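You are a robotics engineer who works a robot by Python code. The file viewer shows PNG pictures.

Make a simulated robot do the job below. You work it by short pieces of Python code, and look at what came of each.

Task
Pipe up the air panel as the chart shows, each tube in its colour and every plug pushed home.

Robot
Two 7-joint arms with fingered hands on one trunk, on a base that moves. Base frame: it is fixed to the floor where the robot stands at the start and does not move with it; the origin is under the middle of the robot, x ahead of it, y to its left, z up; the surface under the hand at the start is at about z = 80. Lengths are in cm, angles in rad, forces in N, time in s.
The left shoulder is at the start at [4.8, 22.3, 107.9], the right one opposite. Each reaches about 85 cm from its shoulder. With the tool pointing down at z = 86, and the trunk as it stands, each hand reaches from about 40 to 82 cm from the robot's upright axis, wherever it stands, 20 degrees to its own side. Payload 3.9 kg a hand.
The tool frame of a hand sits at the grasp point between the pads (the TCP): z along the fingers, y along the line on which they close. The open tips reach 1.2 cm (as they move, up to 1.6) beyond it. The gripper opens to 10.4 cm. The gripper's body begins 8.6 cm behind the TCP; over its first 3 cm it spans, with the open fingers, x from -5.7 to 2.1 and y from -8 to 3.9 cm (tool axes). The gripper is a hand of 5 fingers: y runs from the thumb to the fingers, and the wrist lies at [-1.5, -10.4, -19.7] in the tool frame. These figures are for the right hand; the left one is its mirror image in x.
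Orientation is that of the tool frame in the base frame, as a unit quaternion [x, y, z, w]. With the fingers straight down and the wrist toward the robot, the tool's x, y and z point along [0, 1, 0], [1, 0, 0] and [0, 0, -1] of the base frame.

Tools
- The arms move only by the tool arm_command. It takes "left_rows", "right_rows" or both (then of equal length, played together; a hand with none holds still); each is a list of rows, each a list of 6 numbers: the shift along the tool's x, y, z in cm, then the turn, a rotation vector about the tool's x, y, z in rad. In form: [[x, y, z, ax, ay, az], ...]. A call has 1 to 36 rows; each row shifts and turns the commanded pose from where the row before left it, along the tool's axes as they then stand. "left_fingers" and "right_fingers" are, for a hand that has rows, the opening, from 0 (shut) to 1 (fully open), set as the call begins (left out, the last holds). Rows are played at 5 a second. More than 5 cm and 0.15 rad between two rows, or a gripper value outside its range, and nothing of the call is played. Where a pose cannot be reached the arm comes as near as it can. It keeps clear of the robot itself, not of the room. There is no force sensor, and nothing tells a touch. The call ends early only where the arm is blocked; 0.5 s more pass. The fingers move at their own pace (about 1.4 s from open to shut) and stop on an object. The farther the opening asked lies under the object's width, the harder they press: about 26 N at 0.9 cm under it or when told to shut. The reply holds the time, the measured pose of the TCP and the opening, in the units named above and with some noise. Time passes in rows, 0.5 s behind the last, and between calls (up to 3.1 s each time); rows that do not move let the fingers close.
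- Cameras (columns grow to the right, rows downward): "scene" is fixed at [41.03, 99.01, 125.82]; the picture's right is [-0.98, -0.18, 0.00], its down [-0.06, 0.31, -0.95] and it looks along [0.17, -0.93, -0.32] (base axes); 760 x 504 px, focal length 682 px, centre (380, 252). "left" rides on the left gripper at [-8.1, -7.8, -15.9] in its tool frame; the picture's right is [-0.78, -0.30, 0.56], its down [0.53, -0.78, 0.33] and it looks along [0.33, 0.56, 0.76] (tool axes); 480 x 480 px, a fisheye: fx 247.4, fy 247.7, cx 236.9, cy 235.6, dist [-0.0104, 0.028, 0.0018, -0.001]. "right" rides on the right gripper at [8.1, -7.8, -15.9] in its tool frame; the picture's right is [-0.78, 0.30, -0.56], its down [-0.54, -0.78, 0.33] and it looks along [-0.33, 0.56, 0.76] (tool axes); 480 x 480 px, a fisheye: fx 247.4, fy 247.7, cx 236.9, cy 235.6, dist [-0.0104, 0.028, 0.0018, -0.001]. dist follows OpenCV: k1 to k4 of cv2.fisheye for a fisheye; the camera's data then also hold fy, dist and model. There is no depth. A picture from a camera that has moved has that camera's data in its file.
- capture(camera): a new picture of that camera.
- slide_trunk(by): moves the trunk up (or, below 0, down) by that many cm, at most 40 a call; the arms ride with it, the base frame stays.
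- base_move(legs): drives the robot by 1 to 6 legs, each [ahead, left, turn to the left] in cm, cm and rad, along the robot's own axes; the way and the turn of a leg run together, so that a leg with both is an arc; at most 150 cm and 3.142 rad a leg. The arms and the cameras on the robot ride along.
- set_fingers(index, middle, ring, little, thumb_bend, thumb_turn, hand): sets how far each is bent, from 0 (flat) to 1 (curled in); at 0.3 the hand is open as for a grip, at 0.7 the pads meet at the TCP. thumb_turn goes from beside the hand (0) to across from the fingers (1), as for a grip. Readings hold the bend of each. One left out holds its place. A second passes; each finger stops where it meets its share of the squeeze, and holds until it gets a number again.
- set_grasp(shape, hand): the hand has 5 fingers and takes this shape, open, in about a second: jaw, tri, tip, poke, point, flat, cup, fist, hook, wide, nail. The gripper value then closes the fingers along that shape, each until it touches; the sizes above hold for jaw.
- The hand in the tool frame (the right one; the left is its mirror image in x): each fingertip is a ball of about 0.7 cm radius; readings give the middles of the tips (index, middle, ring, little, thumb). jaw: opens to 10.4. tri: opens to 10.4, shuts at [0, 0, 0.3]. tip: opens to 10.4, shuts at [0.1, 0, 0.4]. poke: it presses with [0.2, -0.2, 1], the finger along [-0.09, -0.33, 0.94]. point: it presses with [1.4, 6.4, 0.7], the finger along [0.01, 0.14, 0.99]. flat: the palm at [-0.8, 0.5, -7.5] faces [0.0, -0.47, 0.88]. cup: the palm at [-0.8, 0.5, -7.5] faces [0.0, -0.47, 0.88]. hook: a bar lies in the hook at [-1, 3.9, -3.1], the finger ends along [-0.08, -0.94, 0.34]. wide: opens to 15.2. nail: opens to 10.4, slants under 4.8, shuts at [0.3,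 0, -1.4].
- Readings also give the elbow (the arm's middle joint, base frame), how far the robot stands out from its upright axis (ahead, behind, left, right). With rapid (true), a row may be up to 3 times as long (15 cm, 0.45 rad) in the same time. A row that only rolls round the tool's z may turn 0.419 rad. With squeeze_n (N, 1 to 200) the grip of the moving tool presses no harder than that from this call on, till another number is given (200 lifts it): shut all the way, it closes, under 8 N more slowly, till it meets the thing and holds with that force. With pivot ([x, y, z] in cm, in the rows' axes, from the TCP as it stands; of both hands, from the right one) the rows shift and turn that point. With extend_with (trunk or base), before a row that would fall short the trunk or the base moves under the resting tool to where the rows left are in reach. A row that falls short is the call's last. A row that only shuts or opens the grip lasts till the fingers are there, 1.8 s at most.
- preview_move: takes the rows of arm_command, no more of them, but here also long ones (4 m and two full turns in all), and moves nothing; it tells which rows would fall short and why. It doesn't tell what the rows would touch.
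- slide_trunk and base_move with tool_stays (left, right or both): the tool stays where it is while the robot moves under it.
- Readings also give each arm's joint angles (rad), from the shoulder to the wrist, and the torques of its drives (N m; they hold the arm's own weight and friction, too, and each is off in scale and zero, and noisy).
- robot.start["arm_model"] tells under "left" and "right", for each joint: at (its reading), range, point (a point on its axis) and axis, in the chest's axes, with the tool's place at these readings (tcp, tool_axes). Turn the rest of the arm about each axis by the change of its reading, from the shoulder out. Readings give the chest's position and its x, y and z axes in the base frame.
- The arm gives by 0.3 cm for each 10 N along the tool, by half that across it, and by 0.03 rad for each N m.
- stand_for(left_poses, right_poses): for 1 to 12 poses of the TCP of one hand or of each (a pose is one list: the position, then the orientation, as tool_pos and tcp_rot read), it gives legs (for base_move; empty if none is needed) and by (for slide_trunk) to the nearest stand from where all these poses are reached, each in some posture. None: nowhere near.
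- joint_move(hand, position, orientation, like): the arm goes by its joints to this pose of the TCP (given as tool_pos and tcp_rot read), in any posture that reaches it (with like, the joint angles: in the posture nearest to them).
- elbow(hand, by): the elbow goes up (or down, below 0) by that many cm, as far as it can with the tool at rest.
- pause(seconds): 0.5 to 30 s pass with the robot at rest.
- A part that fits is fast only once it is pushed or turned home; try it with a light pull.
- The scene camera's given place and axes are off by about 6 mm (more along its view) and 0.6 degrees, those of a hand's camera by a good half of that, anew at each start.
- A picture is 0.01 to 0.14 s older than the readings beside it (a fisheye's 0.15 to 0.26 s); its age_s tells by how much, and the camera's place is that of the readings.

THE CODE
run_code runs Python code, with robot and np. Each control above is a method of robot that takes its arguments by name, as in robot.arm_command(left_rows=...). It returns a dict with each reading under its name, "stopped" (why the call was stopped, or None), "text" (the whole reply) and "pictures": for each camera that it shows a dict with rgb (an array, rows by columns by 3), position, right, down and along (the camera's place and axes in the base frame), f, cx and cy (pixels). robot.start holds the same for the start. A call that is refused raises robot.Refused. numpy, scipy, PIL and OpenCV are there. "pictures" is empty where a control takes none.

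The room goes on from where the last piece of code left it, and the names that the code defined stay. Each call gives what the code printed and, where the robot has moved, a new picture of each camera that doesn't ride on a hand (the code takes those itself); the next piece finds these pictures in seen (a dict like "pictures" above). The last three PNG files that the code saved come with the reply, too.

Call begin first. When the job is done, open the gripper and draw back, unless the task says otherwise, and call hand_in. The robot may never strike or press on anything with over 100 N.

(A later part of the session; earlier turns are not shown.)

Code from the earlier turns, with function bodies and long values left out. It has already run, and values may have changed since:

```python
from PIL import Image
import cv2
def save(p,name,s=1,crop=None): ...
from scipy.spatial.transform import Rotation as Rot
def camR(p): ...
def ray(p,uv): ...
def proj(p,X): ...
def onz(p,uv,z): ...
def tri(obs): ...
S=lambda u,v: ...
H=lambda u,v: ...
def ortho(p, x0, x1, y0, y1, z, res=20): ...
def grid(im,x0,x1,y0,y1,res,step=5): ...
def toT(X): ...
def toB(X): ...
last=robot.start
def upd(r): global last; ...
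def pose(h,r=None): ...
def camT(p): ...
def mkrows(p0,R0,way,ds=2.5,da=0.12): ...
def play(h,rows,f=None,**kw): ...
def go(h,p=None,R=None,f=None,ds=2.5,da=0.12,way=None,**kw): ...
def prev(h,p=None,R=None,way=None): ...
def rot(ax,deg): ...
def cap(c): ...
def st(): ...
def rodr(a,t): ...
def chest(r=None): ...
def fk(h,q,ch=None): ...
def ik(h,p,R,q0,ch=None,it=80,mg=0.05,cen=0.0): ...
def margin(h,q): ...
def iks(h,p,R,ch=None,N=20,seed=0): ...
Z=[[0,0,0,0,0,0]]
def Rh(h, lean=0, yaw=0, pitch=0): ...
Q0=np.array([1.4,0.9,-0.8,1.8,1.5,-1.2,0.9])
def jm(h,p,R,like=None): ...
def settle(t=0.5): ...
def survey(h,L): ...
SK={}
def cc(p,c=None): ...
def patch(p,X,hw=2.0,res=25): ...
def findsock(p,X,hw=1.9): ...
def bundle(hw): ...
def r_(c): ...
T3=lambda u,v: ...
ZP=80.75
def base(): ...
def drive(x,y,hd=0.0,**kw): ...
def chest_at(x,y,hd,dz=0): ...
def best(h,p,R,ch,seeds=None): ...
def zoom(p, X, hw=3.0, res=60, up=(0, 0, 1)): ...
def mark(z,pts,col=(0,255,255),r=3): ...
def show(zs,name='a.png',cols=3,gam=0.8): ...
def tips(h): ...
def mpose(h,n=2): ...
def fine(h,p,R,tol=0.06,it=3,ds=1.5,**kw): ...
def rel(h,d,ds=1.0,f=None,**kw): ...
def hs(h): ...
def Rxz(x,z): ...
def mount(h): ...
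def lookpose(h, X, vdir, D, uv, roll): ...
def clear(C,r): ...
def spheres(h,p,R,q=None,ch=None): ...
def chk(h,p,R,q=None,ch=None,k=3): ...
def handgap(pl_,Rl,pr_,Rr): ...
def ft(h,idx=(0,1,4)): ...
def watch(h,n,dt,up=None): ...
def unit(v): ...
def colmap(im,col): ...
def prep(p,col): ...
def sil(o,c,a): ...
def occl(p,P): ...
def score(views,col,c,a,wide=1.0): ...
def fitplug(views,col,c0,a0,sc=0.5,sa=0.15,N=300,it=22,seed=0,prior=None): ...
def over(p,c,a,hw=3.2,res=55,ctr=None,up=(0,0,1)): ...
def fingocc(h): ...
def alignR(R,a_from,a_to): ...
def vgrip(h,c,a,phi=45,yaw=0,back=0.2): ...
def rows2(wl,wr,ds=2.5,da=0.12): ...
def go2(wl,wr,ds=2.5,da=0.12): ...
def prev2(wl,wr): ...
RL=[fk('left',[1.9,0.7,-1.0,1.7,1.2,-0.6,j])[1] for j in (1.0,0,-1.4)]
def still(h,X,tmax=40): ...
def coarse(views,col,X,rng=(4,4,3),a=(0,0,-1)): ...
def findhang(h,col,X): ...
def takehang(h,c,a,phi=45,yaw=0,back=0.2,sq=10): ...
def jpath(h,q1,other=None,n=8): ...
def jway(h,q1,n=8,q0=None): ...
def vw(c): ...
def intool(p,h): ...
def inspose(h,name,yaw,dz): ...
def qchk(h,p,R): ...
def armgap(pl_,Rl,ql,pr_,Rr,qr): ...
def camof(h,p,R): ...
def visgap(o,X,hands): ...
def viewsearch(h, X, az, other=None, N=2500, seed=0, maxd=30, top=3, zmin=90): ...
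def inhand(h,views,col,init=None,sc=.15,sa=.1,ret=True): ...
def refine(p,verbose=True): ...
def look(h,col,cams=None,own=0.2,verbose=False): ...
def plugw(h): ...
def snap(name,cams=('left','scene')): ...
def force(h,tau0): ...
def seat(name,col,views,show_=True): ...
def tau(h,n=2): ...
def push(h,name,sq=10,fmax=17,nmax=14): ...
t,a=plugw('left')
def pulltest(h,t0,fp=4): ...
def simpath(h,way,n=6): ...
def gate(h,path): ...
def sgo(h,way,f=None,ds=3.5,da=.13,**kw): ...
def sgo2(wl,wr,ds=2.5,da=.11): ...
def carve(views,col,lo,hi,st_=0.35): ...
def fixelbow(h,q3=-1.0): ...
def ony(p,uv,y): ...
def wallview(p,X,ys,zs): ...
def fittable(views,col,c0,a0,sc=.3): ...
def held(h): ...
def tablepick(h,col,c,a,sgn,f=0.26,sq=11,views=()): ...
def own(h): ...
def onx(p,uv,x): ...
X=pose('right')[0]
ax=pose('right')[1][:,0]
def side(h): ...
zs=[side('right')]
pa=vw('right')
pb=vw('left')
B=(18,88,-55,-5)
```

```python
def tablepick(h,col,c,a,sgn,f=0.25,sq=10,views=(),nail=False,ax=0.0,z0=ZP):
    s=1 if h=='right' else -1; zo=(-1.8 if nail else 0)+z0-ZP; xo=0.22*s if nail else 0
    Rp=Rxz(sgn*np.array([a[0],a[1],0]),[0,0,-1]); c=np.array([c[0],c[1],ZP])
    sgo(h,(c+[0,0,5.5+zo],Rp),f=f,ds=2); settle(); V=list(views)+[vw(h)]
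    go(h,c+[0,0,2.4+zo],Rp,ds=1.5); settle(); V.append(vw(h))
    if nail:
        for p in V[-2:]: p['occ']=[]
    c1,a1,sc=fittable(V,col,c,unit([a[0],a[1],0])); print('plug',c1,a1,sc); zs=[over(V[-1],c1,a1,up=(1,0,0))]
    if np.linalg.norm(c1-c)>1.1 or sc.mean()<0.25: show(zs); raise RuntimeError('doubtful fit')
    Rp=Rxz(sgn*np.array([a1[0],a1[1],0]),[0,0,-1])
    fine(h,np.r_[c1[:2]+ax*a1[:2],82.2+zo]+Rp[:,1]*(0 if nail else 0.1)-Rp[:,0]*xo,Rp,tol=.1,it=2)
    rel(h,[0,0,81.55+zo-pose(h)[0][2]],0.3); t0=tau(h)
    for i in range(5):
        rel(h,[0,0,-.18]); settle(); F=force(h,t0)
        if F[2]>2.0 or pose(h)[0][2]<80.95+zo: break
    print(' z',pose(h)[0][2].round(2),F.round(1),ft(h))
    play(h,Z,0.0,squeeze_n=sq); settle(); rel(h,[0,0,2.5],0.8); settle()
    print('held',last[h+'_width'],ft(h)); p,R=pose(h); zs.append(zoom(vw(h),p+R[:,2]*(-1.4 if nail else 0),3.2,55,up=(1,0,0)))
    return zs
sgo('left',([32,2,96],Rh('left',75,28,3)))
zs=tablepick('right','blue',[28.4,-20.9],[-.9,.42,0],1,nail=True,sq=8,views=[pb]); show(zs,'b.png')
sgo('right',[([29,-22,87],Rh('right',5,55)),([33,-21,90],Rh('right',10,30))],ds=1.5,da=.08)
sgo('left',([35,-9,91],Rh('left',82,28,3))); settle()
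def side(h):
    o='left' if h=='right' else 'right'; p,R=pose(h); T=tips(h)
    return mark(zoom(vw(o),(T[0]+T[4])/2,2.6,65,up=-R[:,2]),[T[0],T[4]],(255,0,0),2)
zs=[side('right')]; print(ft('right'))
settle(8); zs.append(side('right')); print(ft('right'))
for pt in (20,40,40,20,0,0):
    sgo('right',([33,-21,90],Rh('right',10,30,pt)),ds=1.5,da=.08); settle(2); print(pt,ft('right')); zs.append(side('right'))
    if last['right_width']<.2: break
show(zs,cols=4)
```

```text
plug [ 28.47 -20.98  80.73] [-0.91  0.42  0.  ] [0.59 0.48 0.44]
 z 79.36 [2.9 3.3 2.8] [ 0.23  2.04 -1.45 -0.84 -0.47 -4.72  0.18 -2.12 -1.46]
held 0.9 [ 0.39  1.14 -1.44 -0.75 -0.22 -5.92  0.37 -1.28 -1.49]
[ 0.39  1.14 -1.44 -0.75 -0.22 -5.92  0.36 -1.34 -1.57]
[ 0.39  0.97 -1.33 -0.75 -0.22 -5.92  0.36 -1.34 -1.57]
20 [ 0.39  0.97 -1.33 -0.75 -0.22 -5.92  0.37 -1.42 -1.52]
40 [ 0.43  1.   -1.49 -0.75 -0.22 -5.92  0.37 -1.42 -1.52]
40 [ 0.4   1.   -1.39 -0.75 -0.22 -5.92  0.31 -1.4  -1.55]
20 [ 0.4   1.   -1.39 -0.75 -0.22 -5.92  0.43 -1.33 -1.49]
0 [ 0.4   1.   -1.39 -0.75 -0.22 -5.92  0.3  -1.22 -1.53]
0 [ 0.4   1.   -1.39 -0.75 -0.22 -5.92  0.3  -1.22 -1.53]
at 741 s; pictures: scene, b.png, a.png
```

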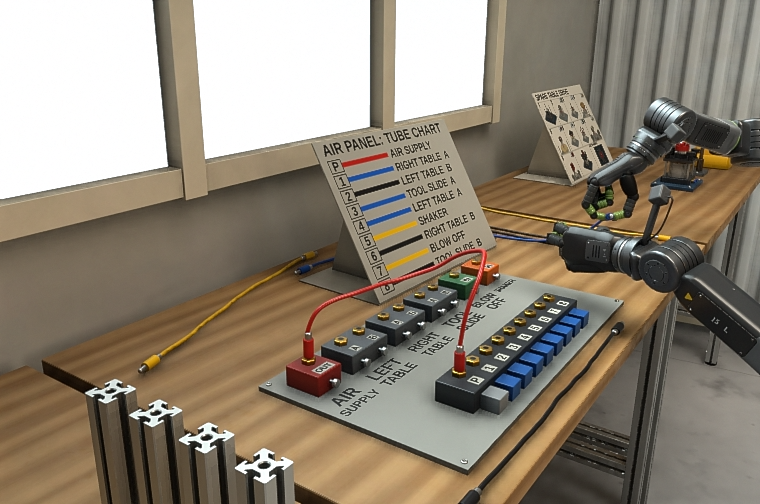

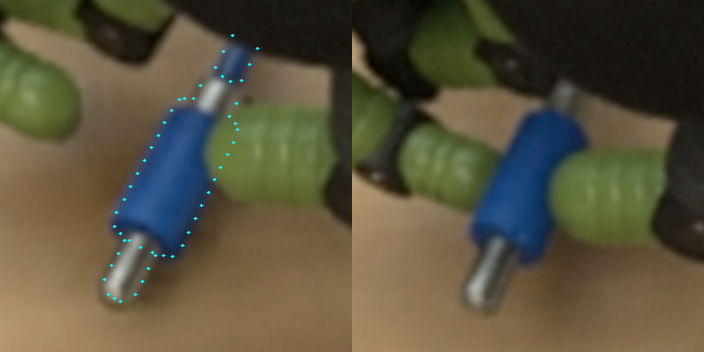

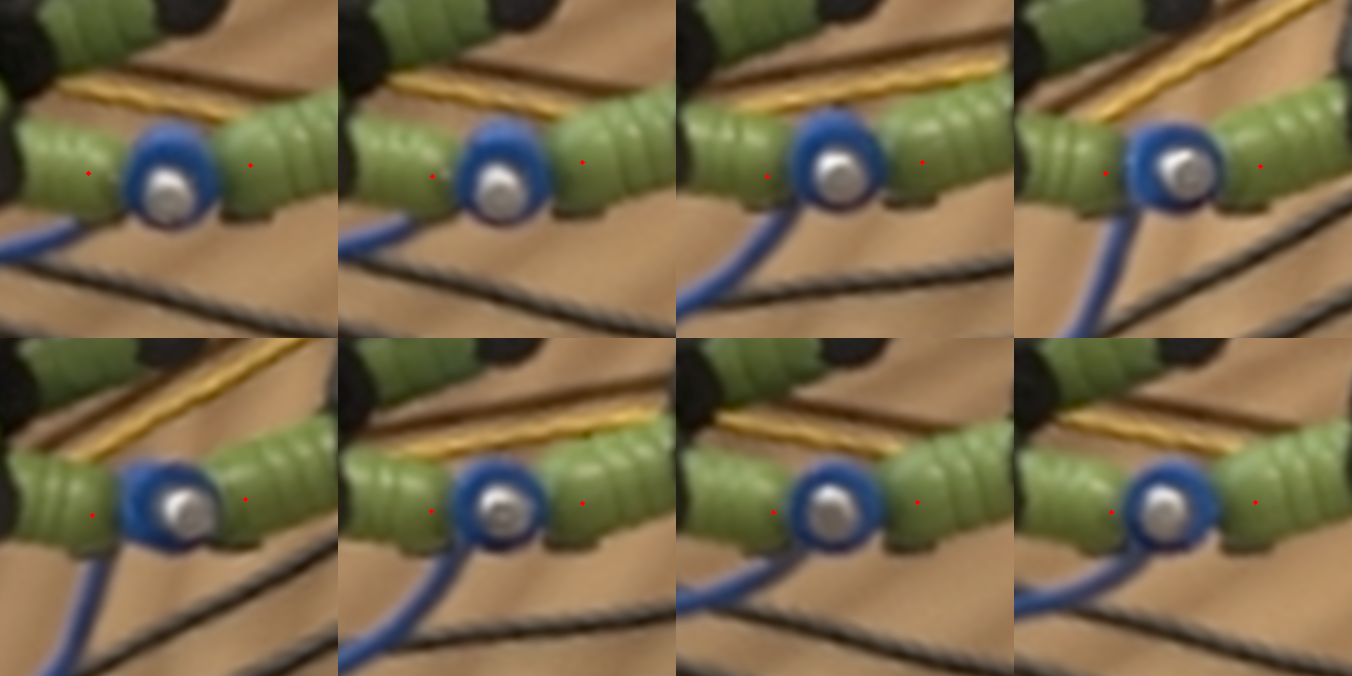

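```python
sgo('left',([28,8,100],Rh('left',60,10,3)))
def hangup(h='right',y=-26,x=41):
    s=1 if h=='right' else -1
    for w in (([x-1,y-2*s,105],Rh(h,28,15*s)),([x,y-3*s,125],Rh(h,55,-10*s,10)),([x,y,145],Rh(h,80,-30*s,10))):
        sgo(h,w,ds=2,da=.08); held(h)
    print('hung',ft(h))
hangup()
def findhang(h,col,X,wait=True):
    s=1 if h=='right' else -1; X=np.array(X,float); V=[]; o='left' if h=='right' else 'right'
    sgo(h,(X+[-4,-10*s,1],Rh(h,60,-15*s)),f=0.36); print('still',still(h,X)); V.append(vw(h))
    sgo(h,(X+[-5,-9*s,-1],Rh(h,60,35*s))); settle(); V.append(vw(h))
    c0,q=coarse(V,col,X); print('coarse',c0,round(q,2))
    if q<0.45: show([zoom(p,X,8,25) for p in V]); raise RuntimeError('not found')
    sgo(h,(c0+[-2,-6*s,1],Rh(h,40,5*s))); settle(); V.append(vw(h))
    c,a,sc=fitplug(V,col,c0,[0,0,-1],0.4,.15); print('fit',c,a,sc,held(o))
    return c,a,V
c,a,V=findhang('left','blue',[41,-25,94.5]); show([over(p,c,a) for p in V]); st()
```

```text
hung [ 0.4   1.   -1.39 -0.75 -0.22 -5.92  0.3  -1.22 -1.53]
still (8, 0.046)
coarse [ 40.75 -27.5   95.  ] 1.0
fit [ 40.72 -27.62  95.09] [ 0.03 -0.07 -1.  ] [0.43 0.63 0.4 ] 2.24
left [ 38.86 -21.35  95.86] x [ 0.07  0.76 -0.64] y [ 1.   -0.09 -0.  ] z [-0.06 -0.64 -0.77] w 3.75 q [ 1.07  0.44 -0.85  1.75  0.91 -1.16  1.14] elb [12.92 14.97 96.89]
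right [ 41.07 -26.23 145.12] x [0.08 0.14 0.99] y [ 0.77 -0.64  0.03] z [ 0.64  0.75 -0.16] w 0.89 q [ 1.96  0.39 -0.79  1.53  0.73 -1.45  2.11] elb [ 16.31 -53.18 123.18]
base [-16.05 -19.88] 0.2 trunk [-24.2, 14.9] t 766.1
at 766 s; pictures: scene, a.png
```

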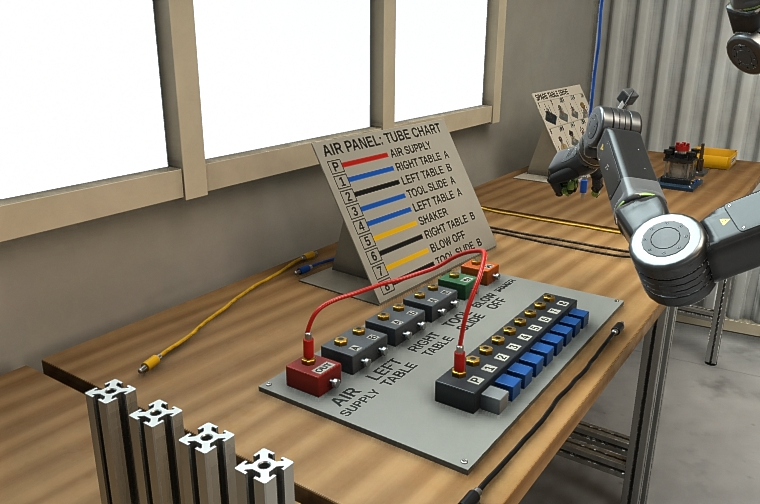

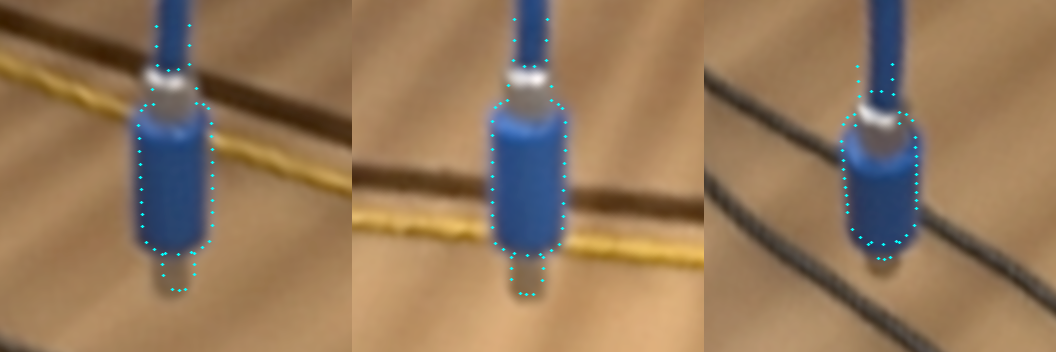

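```python
zs=takehang('left',c,a,phi=33,back=0.0,sq=7)
def swap(y=-26,x=41):
    dy=y+26; dx=x-41; D=np.array([dx,dy,0]); R0=pose('right')[1]
    wl=[([42,-17,109],RL[0]),([44,-13,125],RL[1]),([46,-17,145],RL[2])]
    wr=[([40,-31,139],R0),([38,-37,127],R0),([38,-35,119],R0)]
    for a_,b_ in zip(wl,wr):
        sgo2((a_[0]+D,a_[1]),(b_[0]+D,b_[1]),2,0.1); print(held('left'),held('right'),np.array(last['left_joint angles']))
    sgo('right',([38,-28,109]+D,Rh('right',60,-10)),ds=2)
    play('right',Z,0.4); sgo('right',([34,-35,105]+D,Rh('right',60,0)),ds=2)
    upd(robot.set_grasp(shape='tri',hand='right')); play('right',Z,0.36); held('left')
swap()
c,a,V=findhang('right','blue',[41,-15.5,96]); show(zs+[over(p,c,a) for p in V],cols=5)
```

```text
held left 0.63 [-0.89  0.74  0.35  0.99  0.85  0.41 -0.06 -1.47  0.28]
2.07 2.21 [ 1.    0.67 -0.83  1.84  0.71 -0.25  0.89]
2.07 2.29 [ 1.8   0.83 -1.35  1.77  0.88 -0.22  0.31]
2.07 2.3 [ 2.58  0.48 -2.06  1.43  0.74 -0.01 -0.3 ]
still (23, 0.042)
coarse [ 41.5  -16.    95.25] 0.83
fit [ 41.34 -16.26  95.28] [ 0.3   0.02 -0.95] [0.55 0.55 0.33] 2.16
at 823 s; pictures: scene, a.png
```

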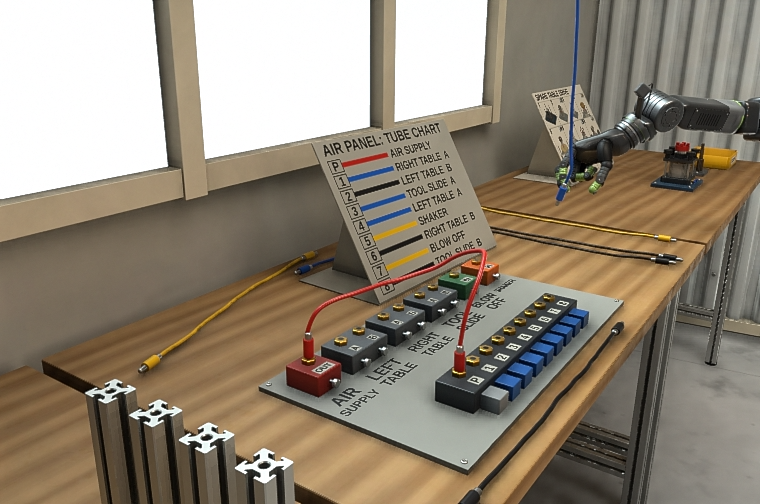

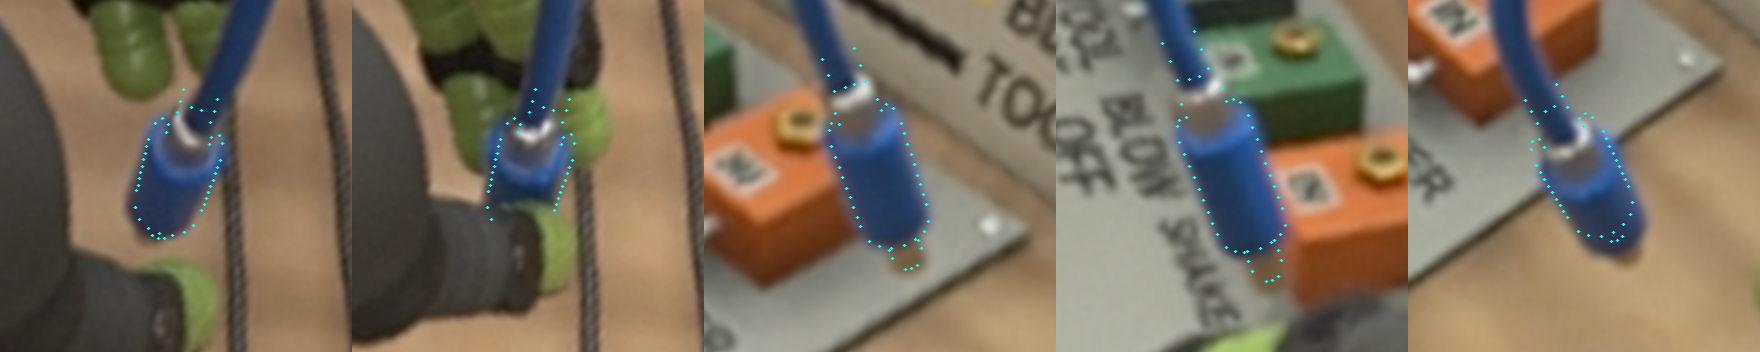

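```python
for p in V: print(p['poses']['left'][0],Rot.from_matrix(p['poses']['left'][1]@V[0]['poses']['left'][1].T).as_rotvec()*100)
def shiftto(V,o):
    out=[]
    for p in V:
        d=V[-1]['poses'][o][0]-p['poses'][o][0]; q=dict(p); q['position']=p['position']+d; q['occ']=[(C+d,r) for C,r in p['occ']]; out.append(q)
    return out
V2=shiftto(V,'left'); c2,a2,sc=fitplug(V2,'blue',c,a,.2,.08); print(c2,a2,sc); show([over(p,c2,a2) for p in V2])
```

```text
[ 45.57 -17.01 144.73] [0. 0. 0.]
[ 45.62 -16.81 144.8 ] [0. 0. 0.]
[ 45.61 -16.81 144.79] [0. 0. 0.]
[ 41.29 -16.36  95.35] [ 0.26 -0.18 -0.95] [0.41 0.54 0.37]
at 823 s; pictures: a.png
```

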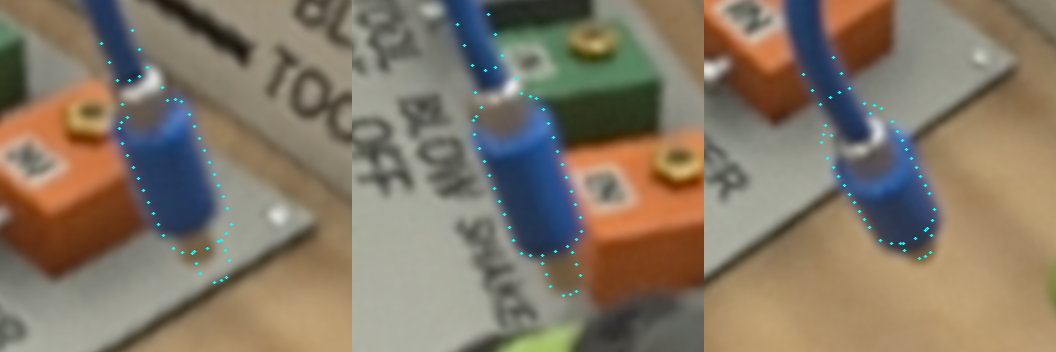

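```python
zs=takehang('right',(c+c2)/2,unit(a+a2),phi=33,back=0.0,sq=7)
def comedown(y=-26,x=41):
    D=np.array([x-41,y+26,0])
    sgo2(([44,-6,134]+D,pose('left')[1]),([42,-18,101]+D,Rh('right',35,0)))
    pL,RLt=np.array([37,3,106.])+D,Rh('left',40,0); q1,n=ik('left',pL,RLt,Q0,cen=.5); w=jway('left',q1)
    print('max span',max(np.linalg.norm(x_[0]-pose('right')[0]) for x_ in w).round(1))
    sgo('left',w,ds=2,da=.1); print(held('left'),held('right'),np.array(last['left_joint angles']))
    print(fixelbow('left'),fixelbow('right'))
comedown()
def measure2(col,y=-26,x=41):
    D=np.array([x-41,y+26,0]); V=[]
    for wl,wr in ((([35,-8,103],Rh('left',55,25)),([44,-17,105],Rh('right',70,25))),(([44,-7,105],Rh('left',70,-25)),([35,-16,103],Rh('right',55,-25)))):
        sgo2((wl[0]+D,wl[1]),(wr[0]+D,wr[1])); settle(); V+=[vw('left'),vw('right')]
    zs=[]
    for h,k in (('right',0),('left',1)):
        s=1 if h=='right' else -1; o=dict(V[1-k]); o['wt']=.25
        zs+=inhand(h,[o]+V[k::2],col,(np.array([0.05*s,-.12,.5]),np.array([-.48*s,0,.88])))
    return zs
zs2=measure2('blue'); show(zs2)
```

```text
held right 0.65 [ 0.8   0.43  0.31 -0.9   1.02  0.36  0.01 -1.31  0.25]
max span 33.7
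Traceback (most recent call last):
  File "code89", line 10, in <module>
    comedown()
    ~~~~~~~~^^
  File "code89", line 8, in comedown
    sgo('left',w,ds=2,da=.1); print(held('left'),held('right'),np.array(last['left_joint angles']))
                                                 ~~~~^^^^^^^^^
  File "code70", line 4, in held
    if d<1.6: raise RuntimeError('%s may have lost its plug: %s'%(h,ft(h)))
              ^^^^^^^^^^^^^^^^^^^^^^^^^^^^^^^^^^^^^^^^^^^^^^^^^^^^^^^^^^^^^
RuntimeError: right may have lost its plug: [ 0.64  0.21  0.29 -0.85  0.95  0.38 -0.02 -1.3   0.29]
at 843 s; pictures: scene
```

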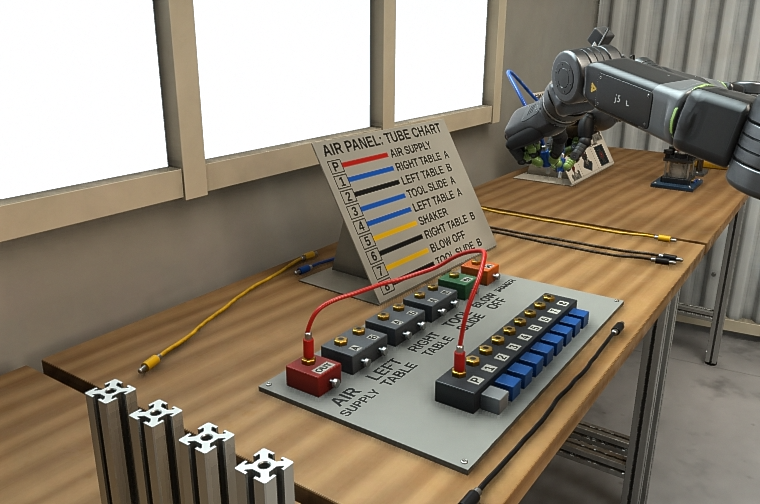

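```python
def held(h):
    T=np.array(last[h+'_fingertips']); d=(max(T[0,1],T[1,1]) if last[h+'_shape']=='tri' else T[0,1])-T[4,1]
    if d<1.6: raise RuntimeError('%s may have lost its plug: %s'%(h,ft(h)))
    return round(d,2)
show(zs,'b.png')
print(fixelbow('left'),fixelbow('right'))
def measure2(col,y=-26,x=41):
    D=np.array([x-41,y+26,0]); V=[]
    for wl,wr in ((([35,-8,103],Rh('left',55,25)),([44,-17,105],Rh('right',70,25))),(([44,-7,105],Rh('left',70,-25)),([35,-16,103],Rh('right',55,-25)))):
        sgo2((wl[0]+D,wl[1]),(wr[0]+D,wr[1])); settle(); V+=[vw('left'),vw('right')]
    zs=[]
    for h,k in (('right',0),('left',1)):
        s=1 if h=='right' else -1; o=dict(V[1-k]); o['wt']=.25
        zs+=inhand(h,[o]+V[k::2],col,(np.array([0.05*s,-.12,.5]),np.array([-.48*s,0,.88])))
    return zs
zs2=measure2('blue'); show(zs2); print(ft('left'),ft('right'))
```

```text
[ 1.5   1.16 -1.12  1.79  1.66 -0.98  0.84] [ 1.36  0.43 -1.04  1.64  0.97 -1.19  1.29]
right c [0.35 0.15 0.01] a [-0.29 -0.09  0.95] tip [-0.41 -0.1   2.54] phi 17 tilt -5 [0.15 0.41 0.44] rep 0.28
left c [-0.11 -0.09  0.28] a [ 0.51 -0.18  0.84] tip [ 1.24 -0.55  2.52] phi 31 tilt -10 [0.25 0.5  0.49] rep 0.0
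[-0.84  0.69  0.52  0.84  0.71  0.35 -0.02 -1.43  0.22] [ 0.75  0.24  0.36 -0.85  0.95  0.38  0.07 -1.13  0.26]
at 853 s; pictures: scene, b.png, a.png
```

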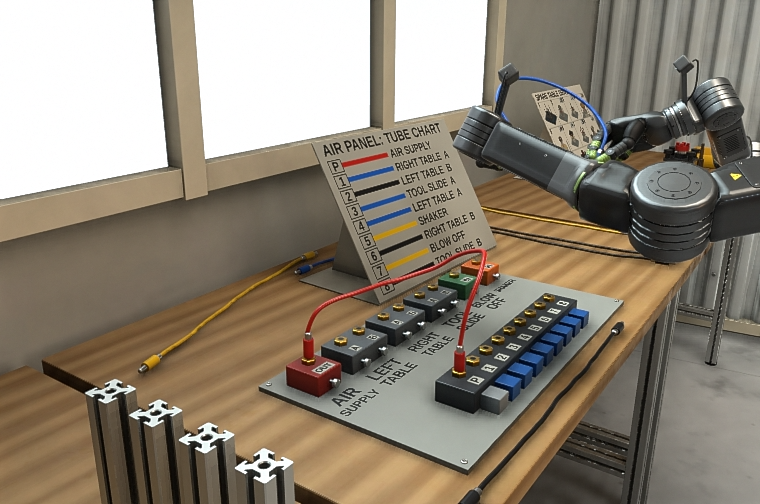

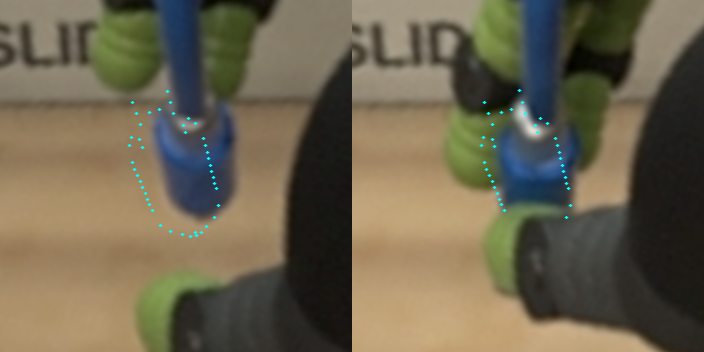

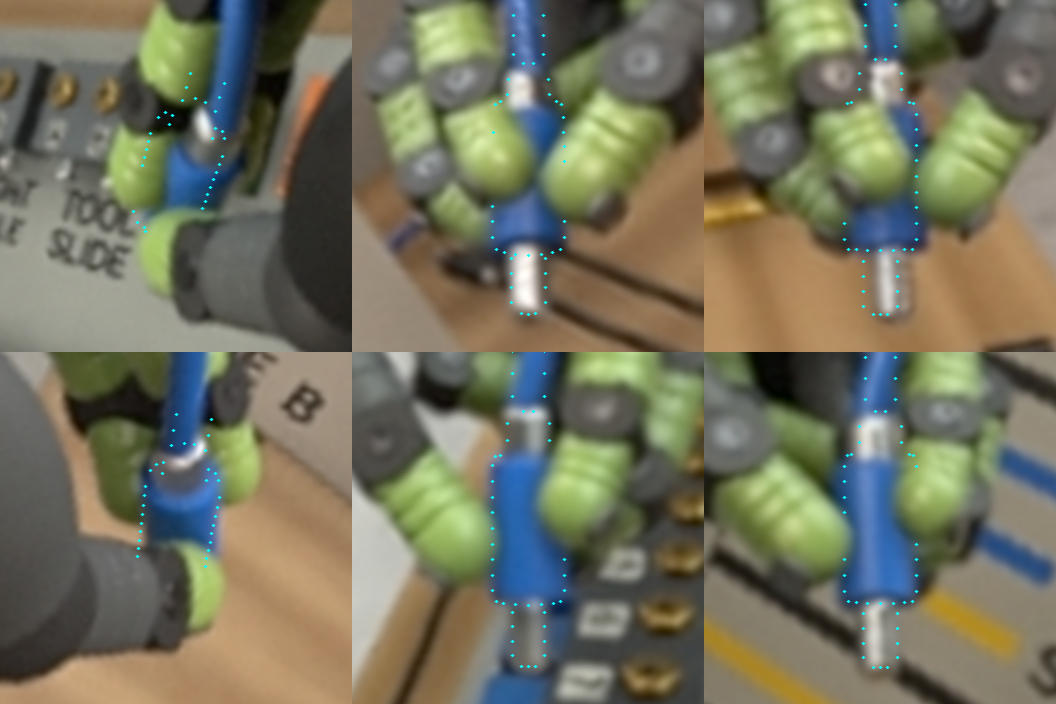

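```python
def takehang(h,c,a,col,phi=33,yaw=0,back=0.1,sq=7):
    p,R=vgrip(h,c,a,phi,yaw,back)
    go(h,p-3*unit(R[:,2]-a*(R[:,2]@a))-0.8*a,R,f=0.33,ds=1.5)
    go(h,p,R,ds=1); zs=[]
    for i in range(4):
        settle(1); v0=vw(h); d=unit(c-v0['position']); c0,a0=c.copy(),a.copy()
        pr_=lambda cc_,aa:0.03*(((cc_-c0)@a0)/.1)**2+0.01*((aa-a0)**2).sum(1)/.1**2
        c1,a1,s=max([fitplug([v0],col,c0,a0,.3,.05,seed=k,it=12,prior=pr_) for k in (0,1)],key=lambda r:r[2][0])
        pt,Rt=pose(h); e=vgrip(h,c1,a0,phi,yaw,back)[0]-pt; print(' servo',e@Rt,s); zs=[over(v0,c1,a1,up=Rt[:,1])]
        if s[0]<0.3: show(zs); raise RuntimeError('doubtful view')
        c=c1; el=e@Rt
        if np.hypot(el[0],el[2])<0.17 and abs(el[1])<0.4: break
        rel(h,e,0.3)
    play(h,Z,0.0,squeeze_n=sq); settle(1); v1=vw(h)
    print('held',h,last[h+'_width'],ft(h))
    return zs+[zoom(v1,c,3.2,55,up=Rt[:,1])]
def goup(y=-26,x=41):
    D=np.array([x-41,y+26,0]); Rr=Rh('right',45,0)
    for a_,b_ in zip([([42,-5,112],RL[0]),([44,-8,126],RL[1]),([46,-17,145],RL[2])],[[40,-24,103],[40,-24,102],[40,-22,102]]):
        sgo2((a_[0]+D,a_[1]),(b_+D,Rr),2,0.1); print(held('left'),np.array(last['left_joint angles']))
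    sgo('right',([41,-18,98]+D,Rr),ds=1.5); play('right',Z,0.36); rel('right',[-1,-6,1],1.5)
goup()
c,a,V=findhang('right','blue',[41,-16,95.5]); zs=[over(p,c,a) for p in V]
zs+=takehang('right',c,a,'blue'); show(zs,cols=5)
```

```text
2.05 [ 1.    0.94 -0.72  1.79  1.98 -0.25 -0.19]
2.05 [ 1.57  0.87 -0.99  1.76  1.38 -0.37 -0.31]
2.22 [ 2.06  0.51 -1.24  1.41  1.3  -0.48 -1.41]
still (12, 0.038)
coarse [ 42.   -15.75  95.  ] 0.83
fit [ 41.69 -16.26  95.27] [ 0.31  0.04 -0.95] [0.56 0.55 0.37] 2.08
 servo [-0.3   0.33 -0.35] [0.4]
 servo [-0.13 -0.09 -0.14] [0.38]
 servo [0.01 0.4  0.13] [0.38]
 servo [ 0.1  -0.37 -0.04] [0.4]
held right 0.64 [ 0.89  0.84  0.41 -0.94  1.07  0.36  0.03 -1.26  0.33]
at 899 s; pictures: scene, a.png
```

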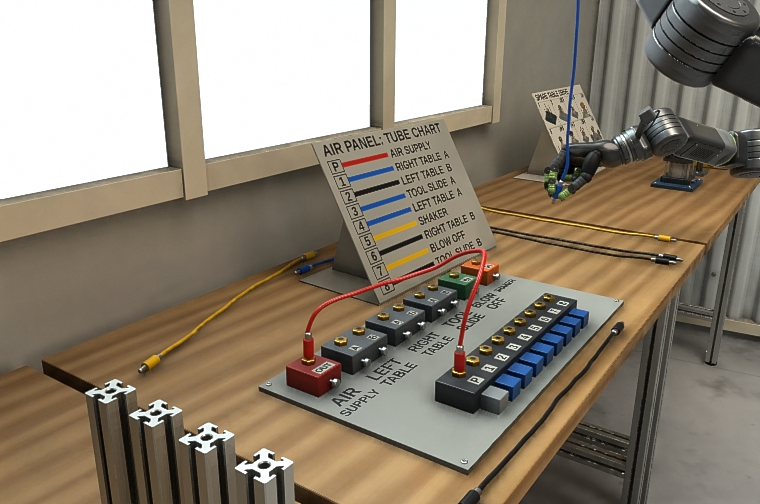

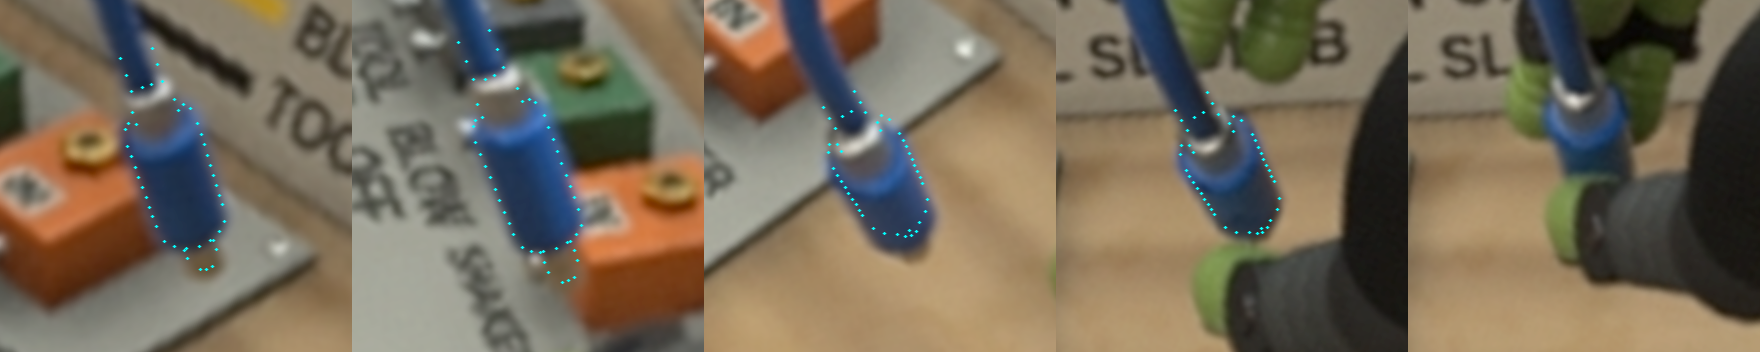

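```python
comedown(); zs2=measure2('blue'); show(zs2); print(ft('left'),ft('right'))
sgo2(([33,-6,108],Rh('left',45,10)),([45,-19,107],Rh('right',40,20)))
drive(-15,33,0); st()
wr=inspose('right','LA',35,2.0); print(qchk('right',*wr))
o_=viewsearch('left',SK['LA']+[0,0,1],190,other=wr,N=6000,zmin=92,maxd=33)
```

```text
max span 31.8
1.97 2.21 [ 1.73  1.19 -1.42  1.79  1.75 -0.87  0.82]
[ 1.52  1.16 -1.15  1.79  1.67 -0.96  0.84] [ 1.44  0.47 -1.13  1.66  1.   -1.14  1.35]
right c [ 0.43 -0.01 -0.17] a [-0.4  -0.04  0.91] tip [-0.64 -0.11  2.25] phi 24 tilt -2 [0.34 0.5  0.49] rep 0.0
left c [-0.15  0.01  0.27] a [ 0.52 -0.15  0.84] tip [ 1.23 -0.39  2.49] phi 32 tilt -9 [0.21 0.49 0.45] rep 0.0
[-0.89  0.66  0.38  0.87  0.59  0.38 -0.15 -1.31  0.27] [ 1.    0.78  0.38 -0.84  0.95  0.45  0.08 -1.22  0.3 ]
left [ 33.74  47.08 107.86] x [-0.13  0.7  -0.7 ] y [ 0.98  0.18 -0.  ] z [ 0.12 -0.69 -0.71] w 0.49 q [ 1.67  1.11 -1.29  2.13  1.28 -0.95  1.57] elb [  3.94  83.81 113.06]
right [ 45.6   34.01 106.77] x [-0.27  0.72  0.64] y [0.94 0.34 0.  ] z [-0.22  0.6  -0.77] w 0.56 q [ 1.49  0.4  -0.99  1.26  1.51 -1.13  0.64] elb [ 19.    -0.08 108.51]
base [-15.03  33.14] 0.5 trunk [-24.2, 15.0] t 921.8
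(array([ 1.37,  0.1 , -1.1 ,  0.77,  1.47, -0.98,  0.  ]), np.float64(0.0), [(4.5, 'dev', 'iDIP'), (8.3, 'plate', 'iDIP'), (9.0, 'table', 'iDIP'), (13.9, 'manif', 'tIP')])
[30.76 23.99 93.88] [81. -2. 19.] D 37 az err -3 el 30 (7.1, 'iDIP', 'fa2') [ 0.24  0.09 -0.66  2.06 -0.01 -0.66  1.62]
[37.81 46.98 92.22] [54. 55. 25.] D 31 az err -5 el 40 (11.0, 'cam', 'cam') [ 0.32 -0.07 -0.53  2.03 -0.99 -1.44  1.76]
[27.01 24.53 92.97] [81. 11. 19.] D 42 az err 0 el 25 (9.1, 'iDIP', 'fa2') [ 0.03 -0.01 -0.75  2.16 -0.55 -0.72  1.85]
at 922 s; pictures: scene, a.png
```

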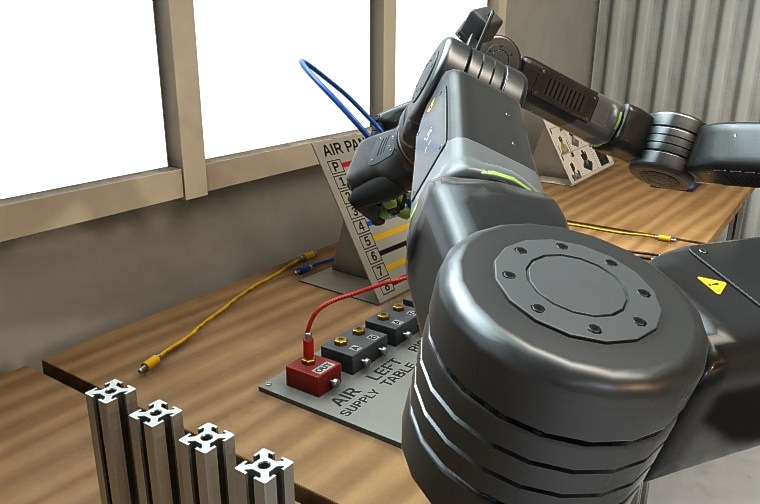

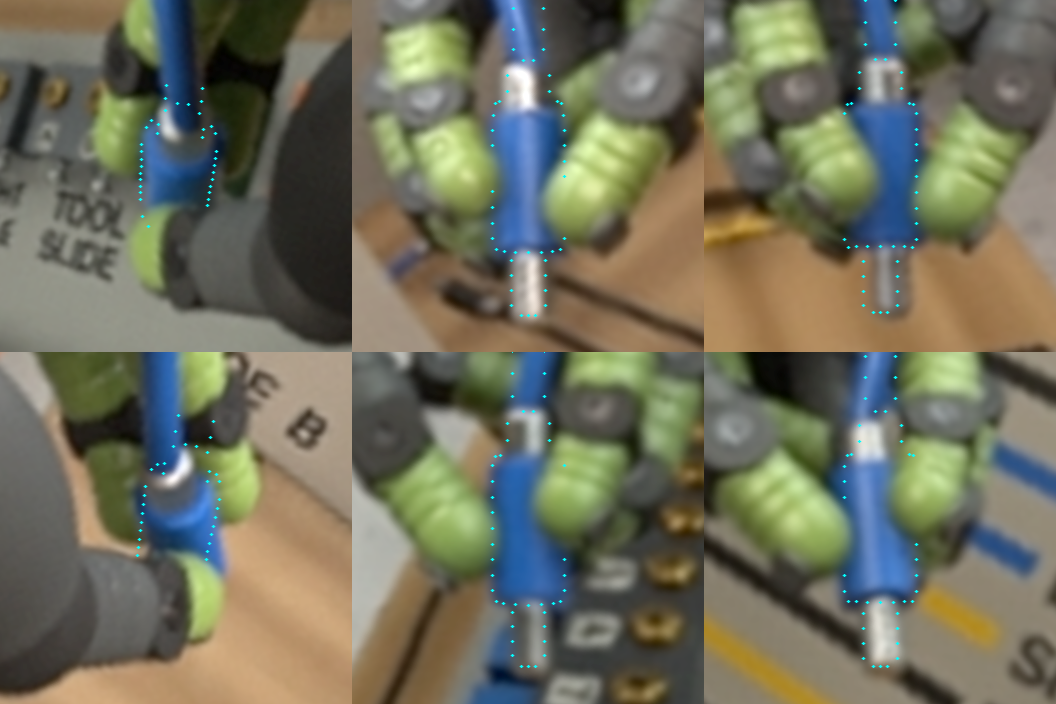

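```python
upd(robot.elbow(hand='left',by=-14))
wv=([24.5,26,93.5],Rh('left',80,11,19))
sgo2([([24,36,106],Rh('left',60,11,10)),wv],[(wr[0]+[3,-4,12],wr[1]),(wr[0]+[1,-1,2],wr[1])])
wr=inspose('right','LA',35,1.2); go('right',*wr,ds=1.5); settle()
zs,V=look('right','blue',verbose=True); t,a=plugw('right'); print(t-SK['LA'],a,held('left'),held('right')); show(zs); save(V[1],'l.png',2)
```

```text
Traceback (most recent call last):
  File "code93", line 4, in <module>
    sgo2([([24,36,106],Rh('left',60,11,10)),wv],[(wr[0]+[3,-4,12],wr[1]),(wr[0]+[1,-1,2],wr[1])])
    ~~~~^^^^^^^^^^^^^^^^^^^^^^^^^^^^^^^^^^^^^^^^^^^^^^^^^^^^^^^^^^^^^^^^^^^^^^^^^^^^^^^^^^^^^^^^^
  File "code62", line 30, in sgo2
    if w[0]<0 or gp[0]<1.5 or 'every' not in tx: raise RuntimeError('not moved: %s %s %s'%(w,gp,tx[:250]))
                                                 ^^^^^^^^^^^^^^^^^^^^^^^^^^^^^^^^^^^^^^^^^^^^^^^^^^^^^^^^^
RuntimeError: not moved: (2.5, 'posts', 'elbow', [24.0, 36.0, 106.0]) (11.8, 'tIP', 'fa1') left hand would fall short: row 1, 2 (row 1: joint 4 at its end (1 is at the shoulder); short by 3.9 cm and 0.087 rad; another posture of the arm reaches the last pose; with extend_with the robot looks for a place from which the rows are in reach)
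at 924 s; pictures: scene
```

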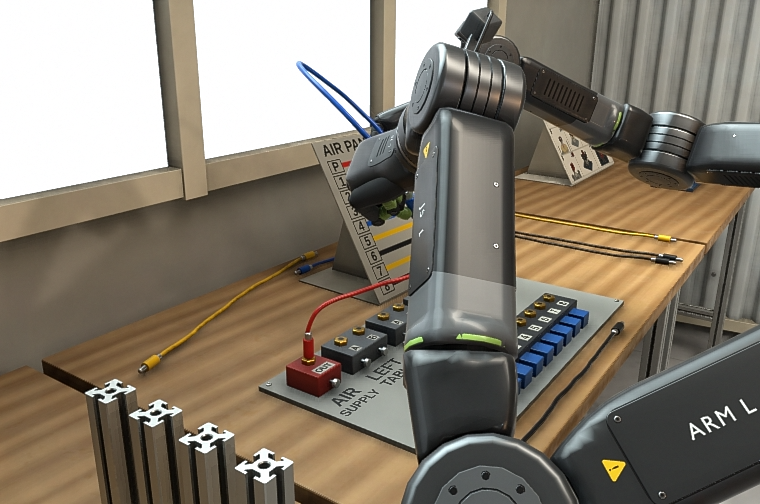

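```python
wr=inspose('right','LA',35,2.0)
wv=([26,23,93],Rh('left',80,5,12))
sgo2([([29,24,105],Rh('left',60,0,0)),wv],[(wr[0]+[4,-2,16],wr[1]),(wr[0]+[3,-3,10],wr[1])])
wr=inspose('right','LA',35,1.2); sgo('right',[(wr[0]+[1.5,-2,2],wr[1]),wr],ds=1.5); settle()
zs,V=look('right','blue',verbose=True); t,a=plugw('right'); print(t-SK['LA'],a,held('left'),held('right')); show(zs); save(V[1],'l.png',2)
```

```text
Traceback (most recent call last):
  File "code94", line 4, in <module>
    sgo2([([29,24,105],Rh('left',60,0,0)),wv],[(wr[0]+[4,-2,16],wr[1]),(wr[0]+[3,-3,10],wr[1])])
    ~~~~^^^^^^^^^^^^^^^^^^^^^^^^^^^^^^^^^^^^^^^^^^^^^^^^^^^^^^^^^^^^^^^^^^^^^^^^^^^^^^^^^^^^^^^^
  File "code62", line 30, in sgo2
    if w[0]<0 or gp[0]<1.5 or 'every' not in tx: raise RuntimeError('not moved: %s %s %s'%(w,gp,tx[:250]))
                                                 ^^^^^^^^^^^^^^^^^^^^^^^^^^^^^^^^^^^^^^^^^^^^^^^^^^^^^^^^^
RuntimeError: not moved: (1.3, 'posts', 'elbow', [31.3, 35.7, 106.4]) (7.0, 'cam', 'elbow') right hand would fall short: row 1, 2 (row 1: the arm is stretched; short by 0.9 cm and 0.035 rad; another posture of the arm reaches the last pose; with extend_with the robot looks for a place from which the rows are in reach)
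at 924 s; pictures: scene
```

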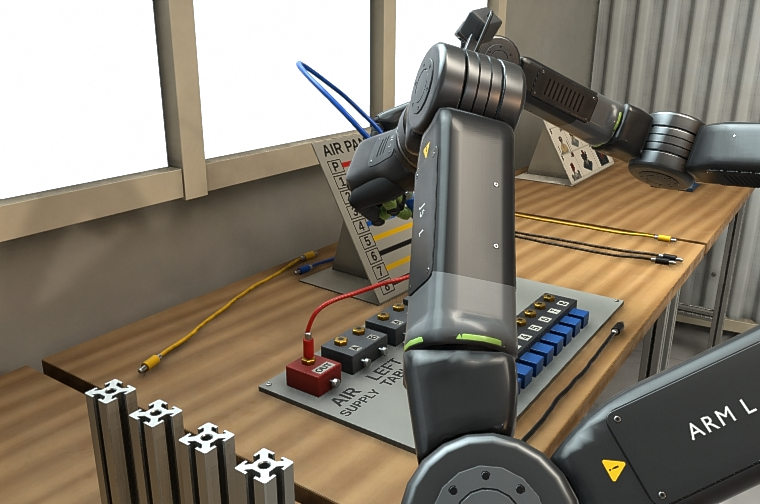

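```python
drive(*base()[:2],10,tool_stays='both')
wr=inspose('right','LA',35,2.0)
sgo2([([29,24,105],Rh('left',60,5,0)),wv],[(wr[0]+[3,-2,16],wr[1]),(wr[0]+[3,-3,10],wr[1])])
wr=inspose('right','LA',35,1.2); sgo('right',[(wr[0]+[1.5,-2,2],wr[1]),wr],ds=1.5); settle()
zs,V=look('right','blue',verbose=True); t,a=plugw('right'); print(t-SK['LA'],a,held('left'),held('right')); show(zs); save(V[1],'l.png',2)
```

```text
right [('1', [0.16, -0.09]), ('RA', [0.07, -0.02]), ('RB', [0.08, -0.02]), ('TA', [0.08, -0.02])]
left [('8', [0.08, -0.18]), ('LA', [0.14, -0.07]), ('LB', [0.14, -0.15]), ('RA', [0.14, -0.12]), ('TA', [0.16, -0.11])]
scene [('1', [0.1, -0.27]), ('2', [0.12, -0.3]), ('3', [0.14, -0.33]), ('4', [0.17, -0.38]), ('LA', [0.19, -0.37]), ('LB', [0.26, -0.47])]
right c [ 0.19  0.14 -0.16] a [-0.21 -0.08  0.98] tip [-0.36 -0.06  2.42] phi 12 tilt -4 [0.18 0.25 0.48] rep 0.0
[-0.21  0.47  1.26] [-0.14  0.15 -0.98] 1.97 1.99
at 933 s; pictures: scene, a.png, l.png
```

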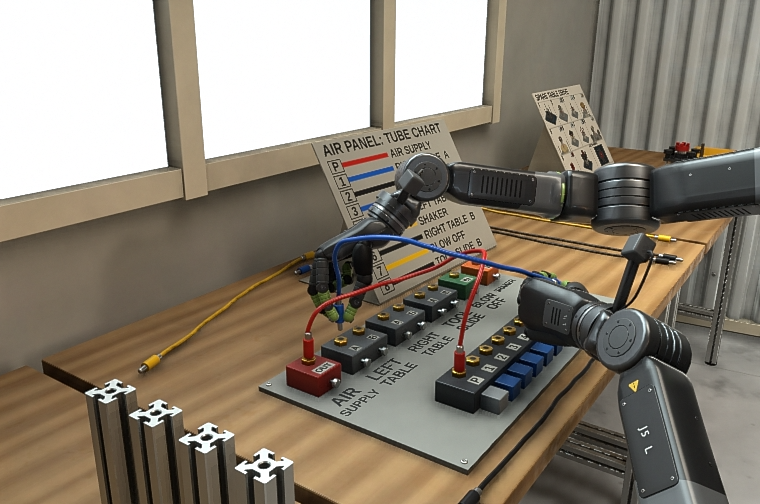

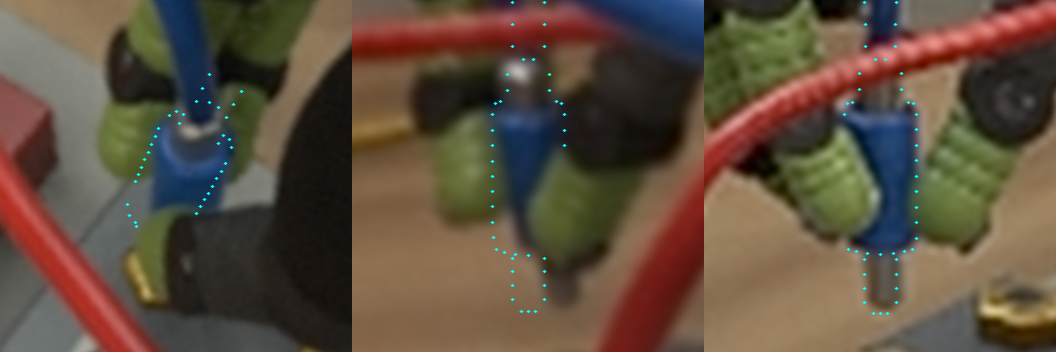

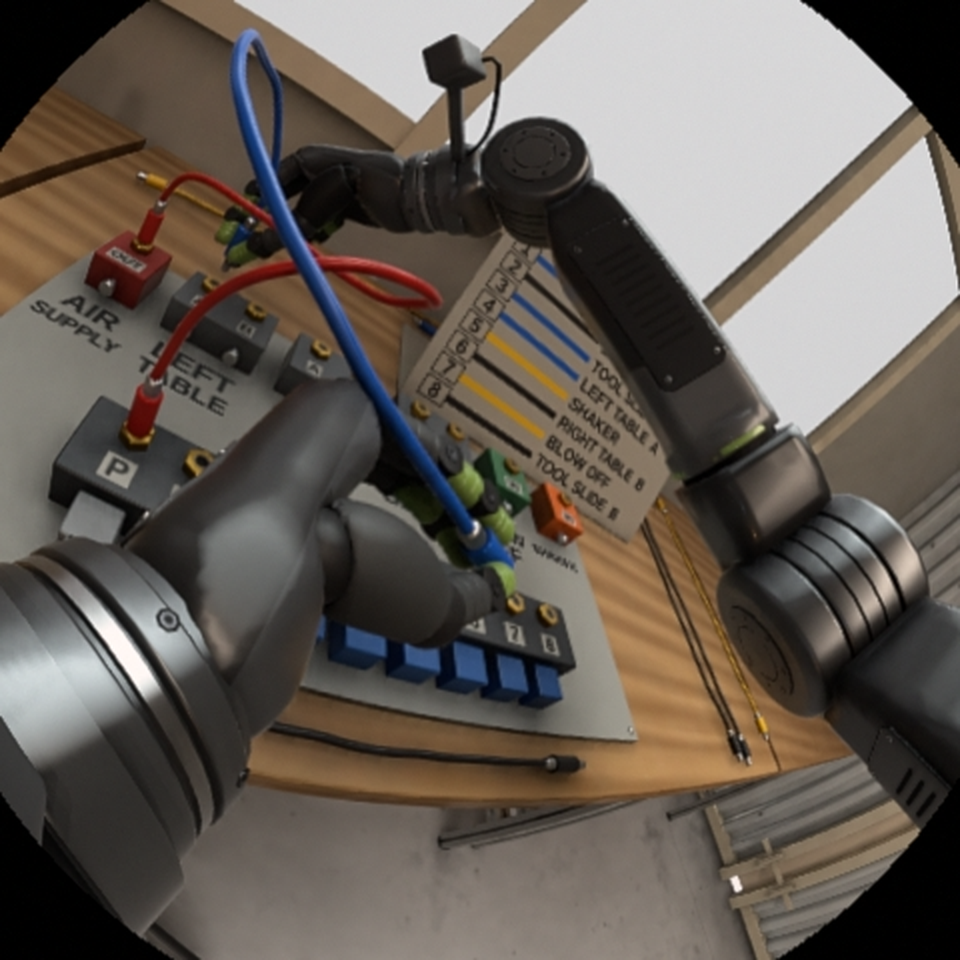

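```python
SI=np.array([(s,r) for s in (-.9,-.3,.3,.8,1.15) for r in (-.42,0,.42)])
score0=score
def score(views,col,c,a,wide=1.0):
    tot=0
    for p in views:
        I=prep(p,col); v=unit(c-p['position']); n=unit(np.cross(a,v)); w=np.cross(n,a); w=-w*np.sign((w*v).sum(-1,keepdims=True))
        P=c[:,None]+SI[:,0,None]*a[:,None]+SI[:,1,None]*n[:,None]+np.sqrt(.65**2-SI[:,1,None]**2)*w[:,None]
        uv=((proj(p,P)+.5)*3-.5).astype(np.float32); A=cv2.remap(I,uv[...,0],uv[...,1],cv2.INTER_LINEAR)
        green=(A[...,1]>A[...,0]*1.02)&(A[...,1]>A[...,2]*1.12)
        f=np.where(occl(p,P)|green,np.maximum(A[...,3],0.75),A[...,3])
        tot=tot+p.get('wt',1)*(f.mean(1)-.85)*0.5
    return tot/sum(p.get('wt',1) for p in views)+score0(views,col,c,a,wide)
refine0=refine
def refine(p,verbose=False): return refine0(p,verbose) if p.get('hand') else p
V[2]=vw('scene')
zs=inhand('right',V,'blue',(np.array([.3,0,-.1]),unit([-.4,-.04,.91]))); t,a=plugw('right'); print(t-SK['LA'],a); show(zs)
```

```text
right c [ 0.07  0.08 -0.39] a [-0.4  -0.07  0.91] tip [-0.99 -0.11  2.03] phi 24 tilt -4 [0.42 0.33 0.5 ] rep 0.0
[ 0.16 -0.16  1.36] [-0.02 -0.01 -1.  ]
at 933 s; pictures: a.png
```

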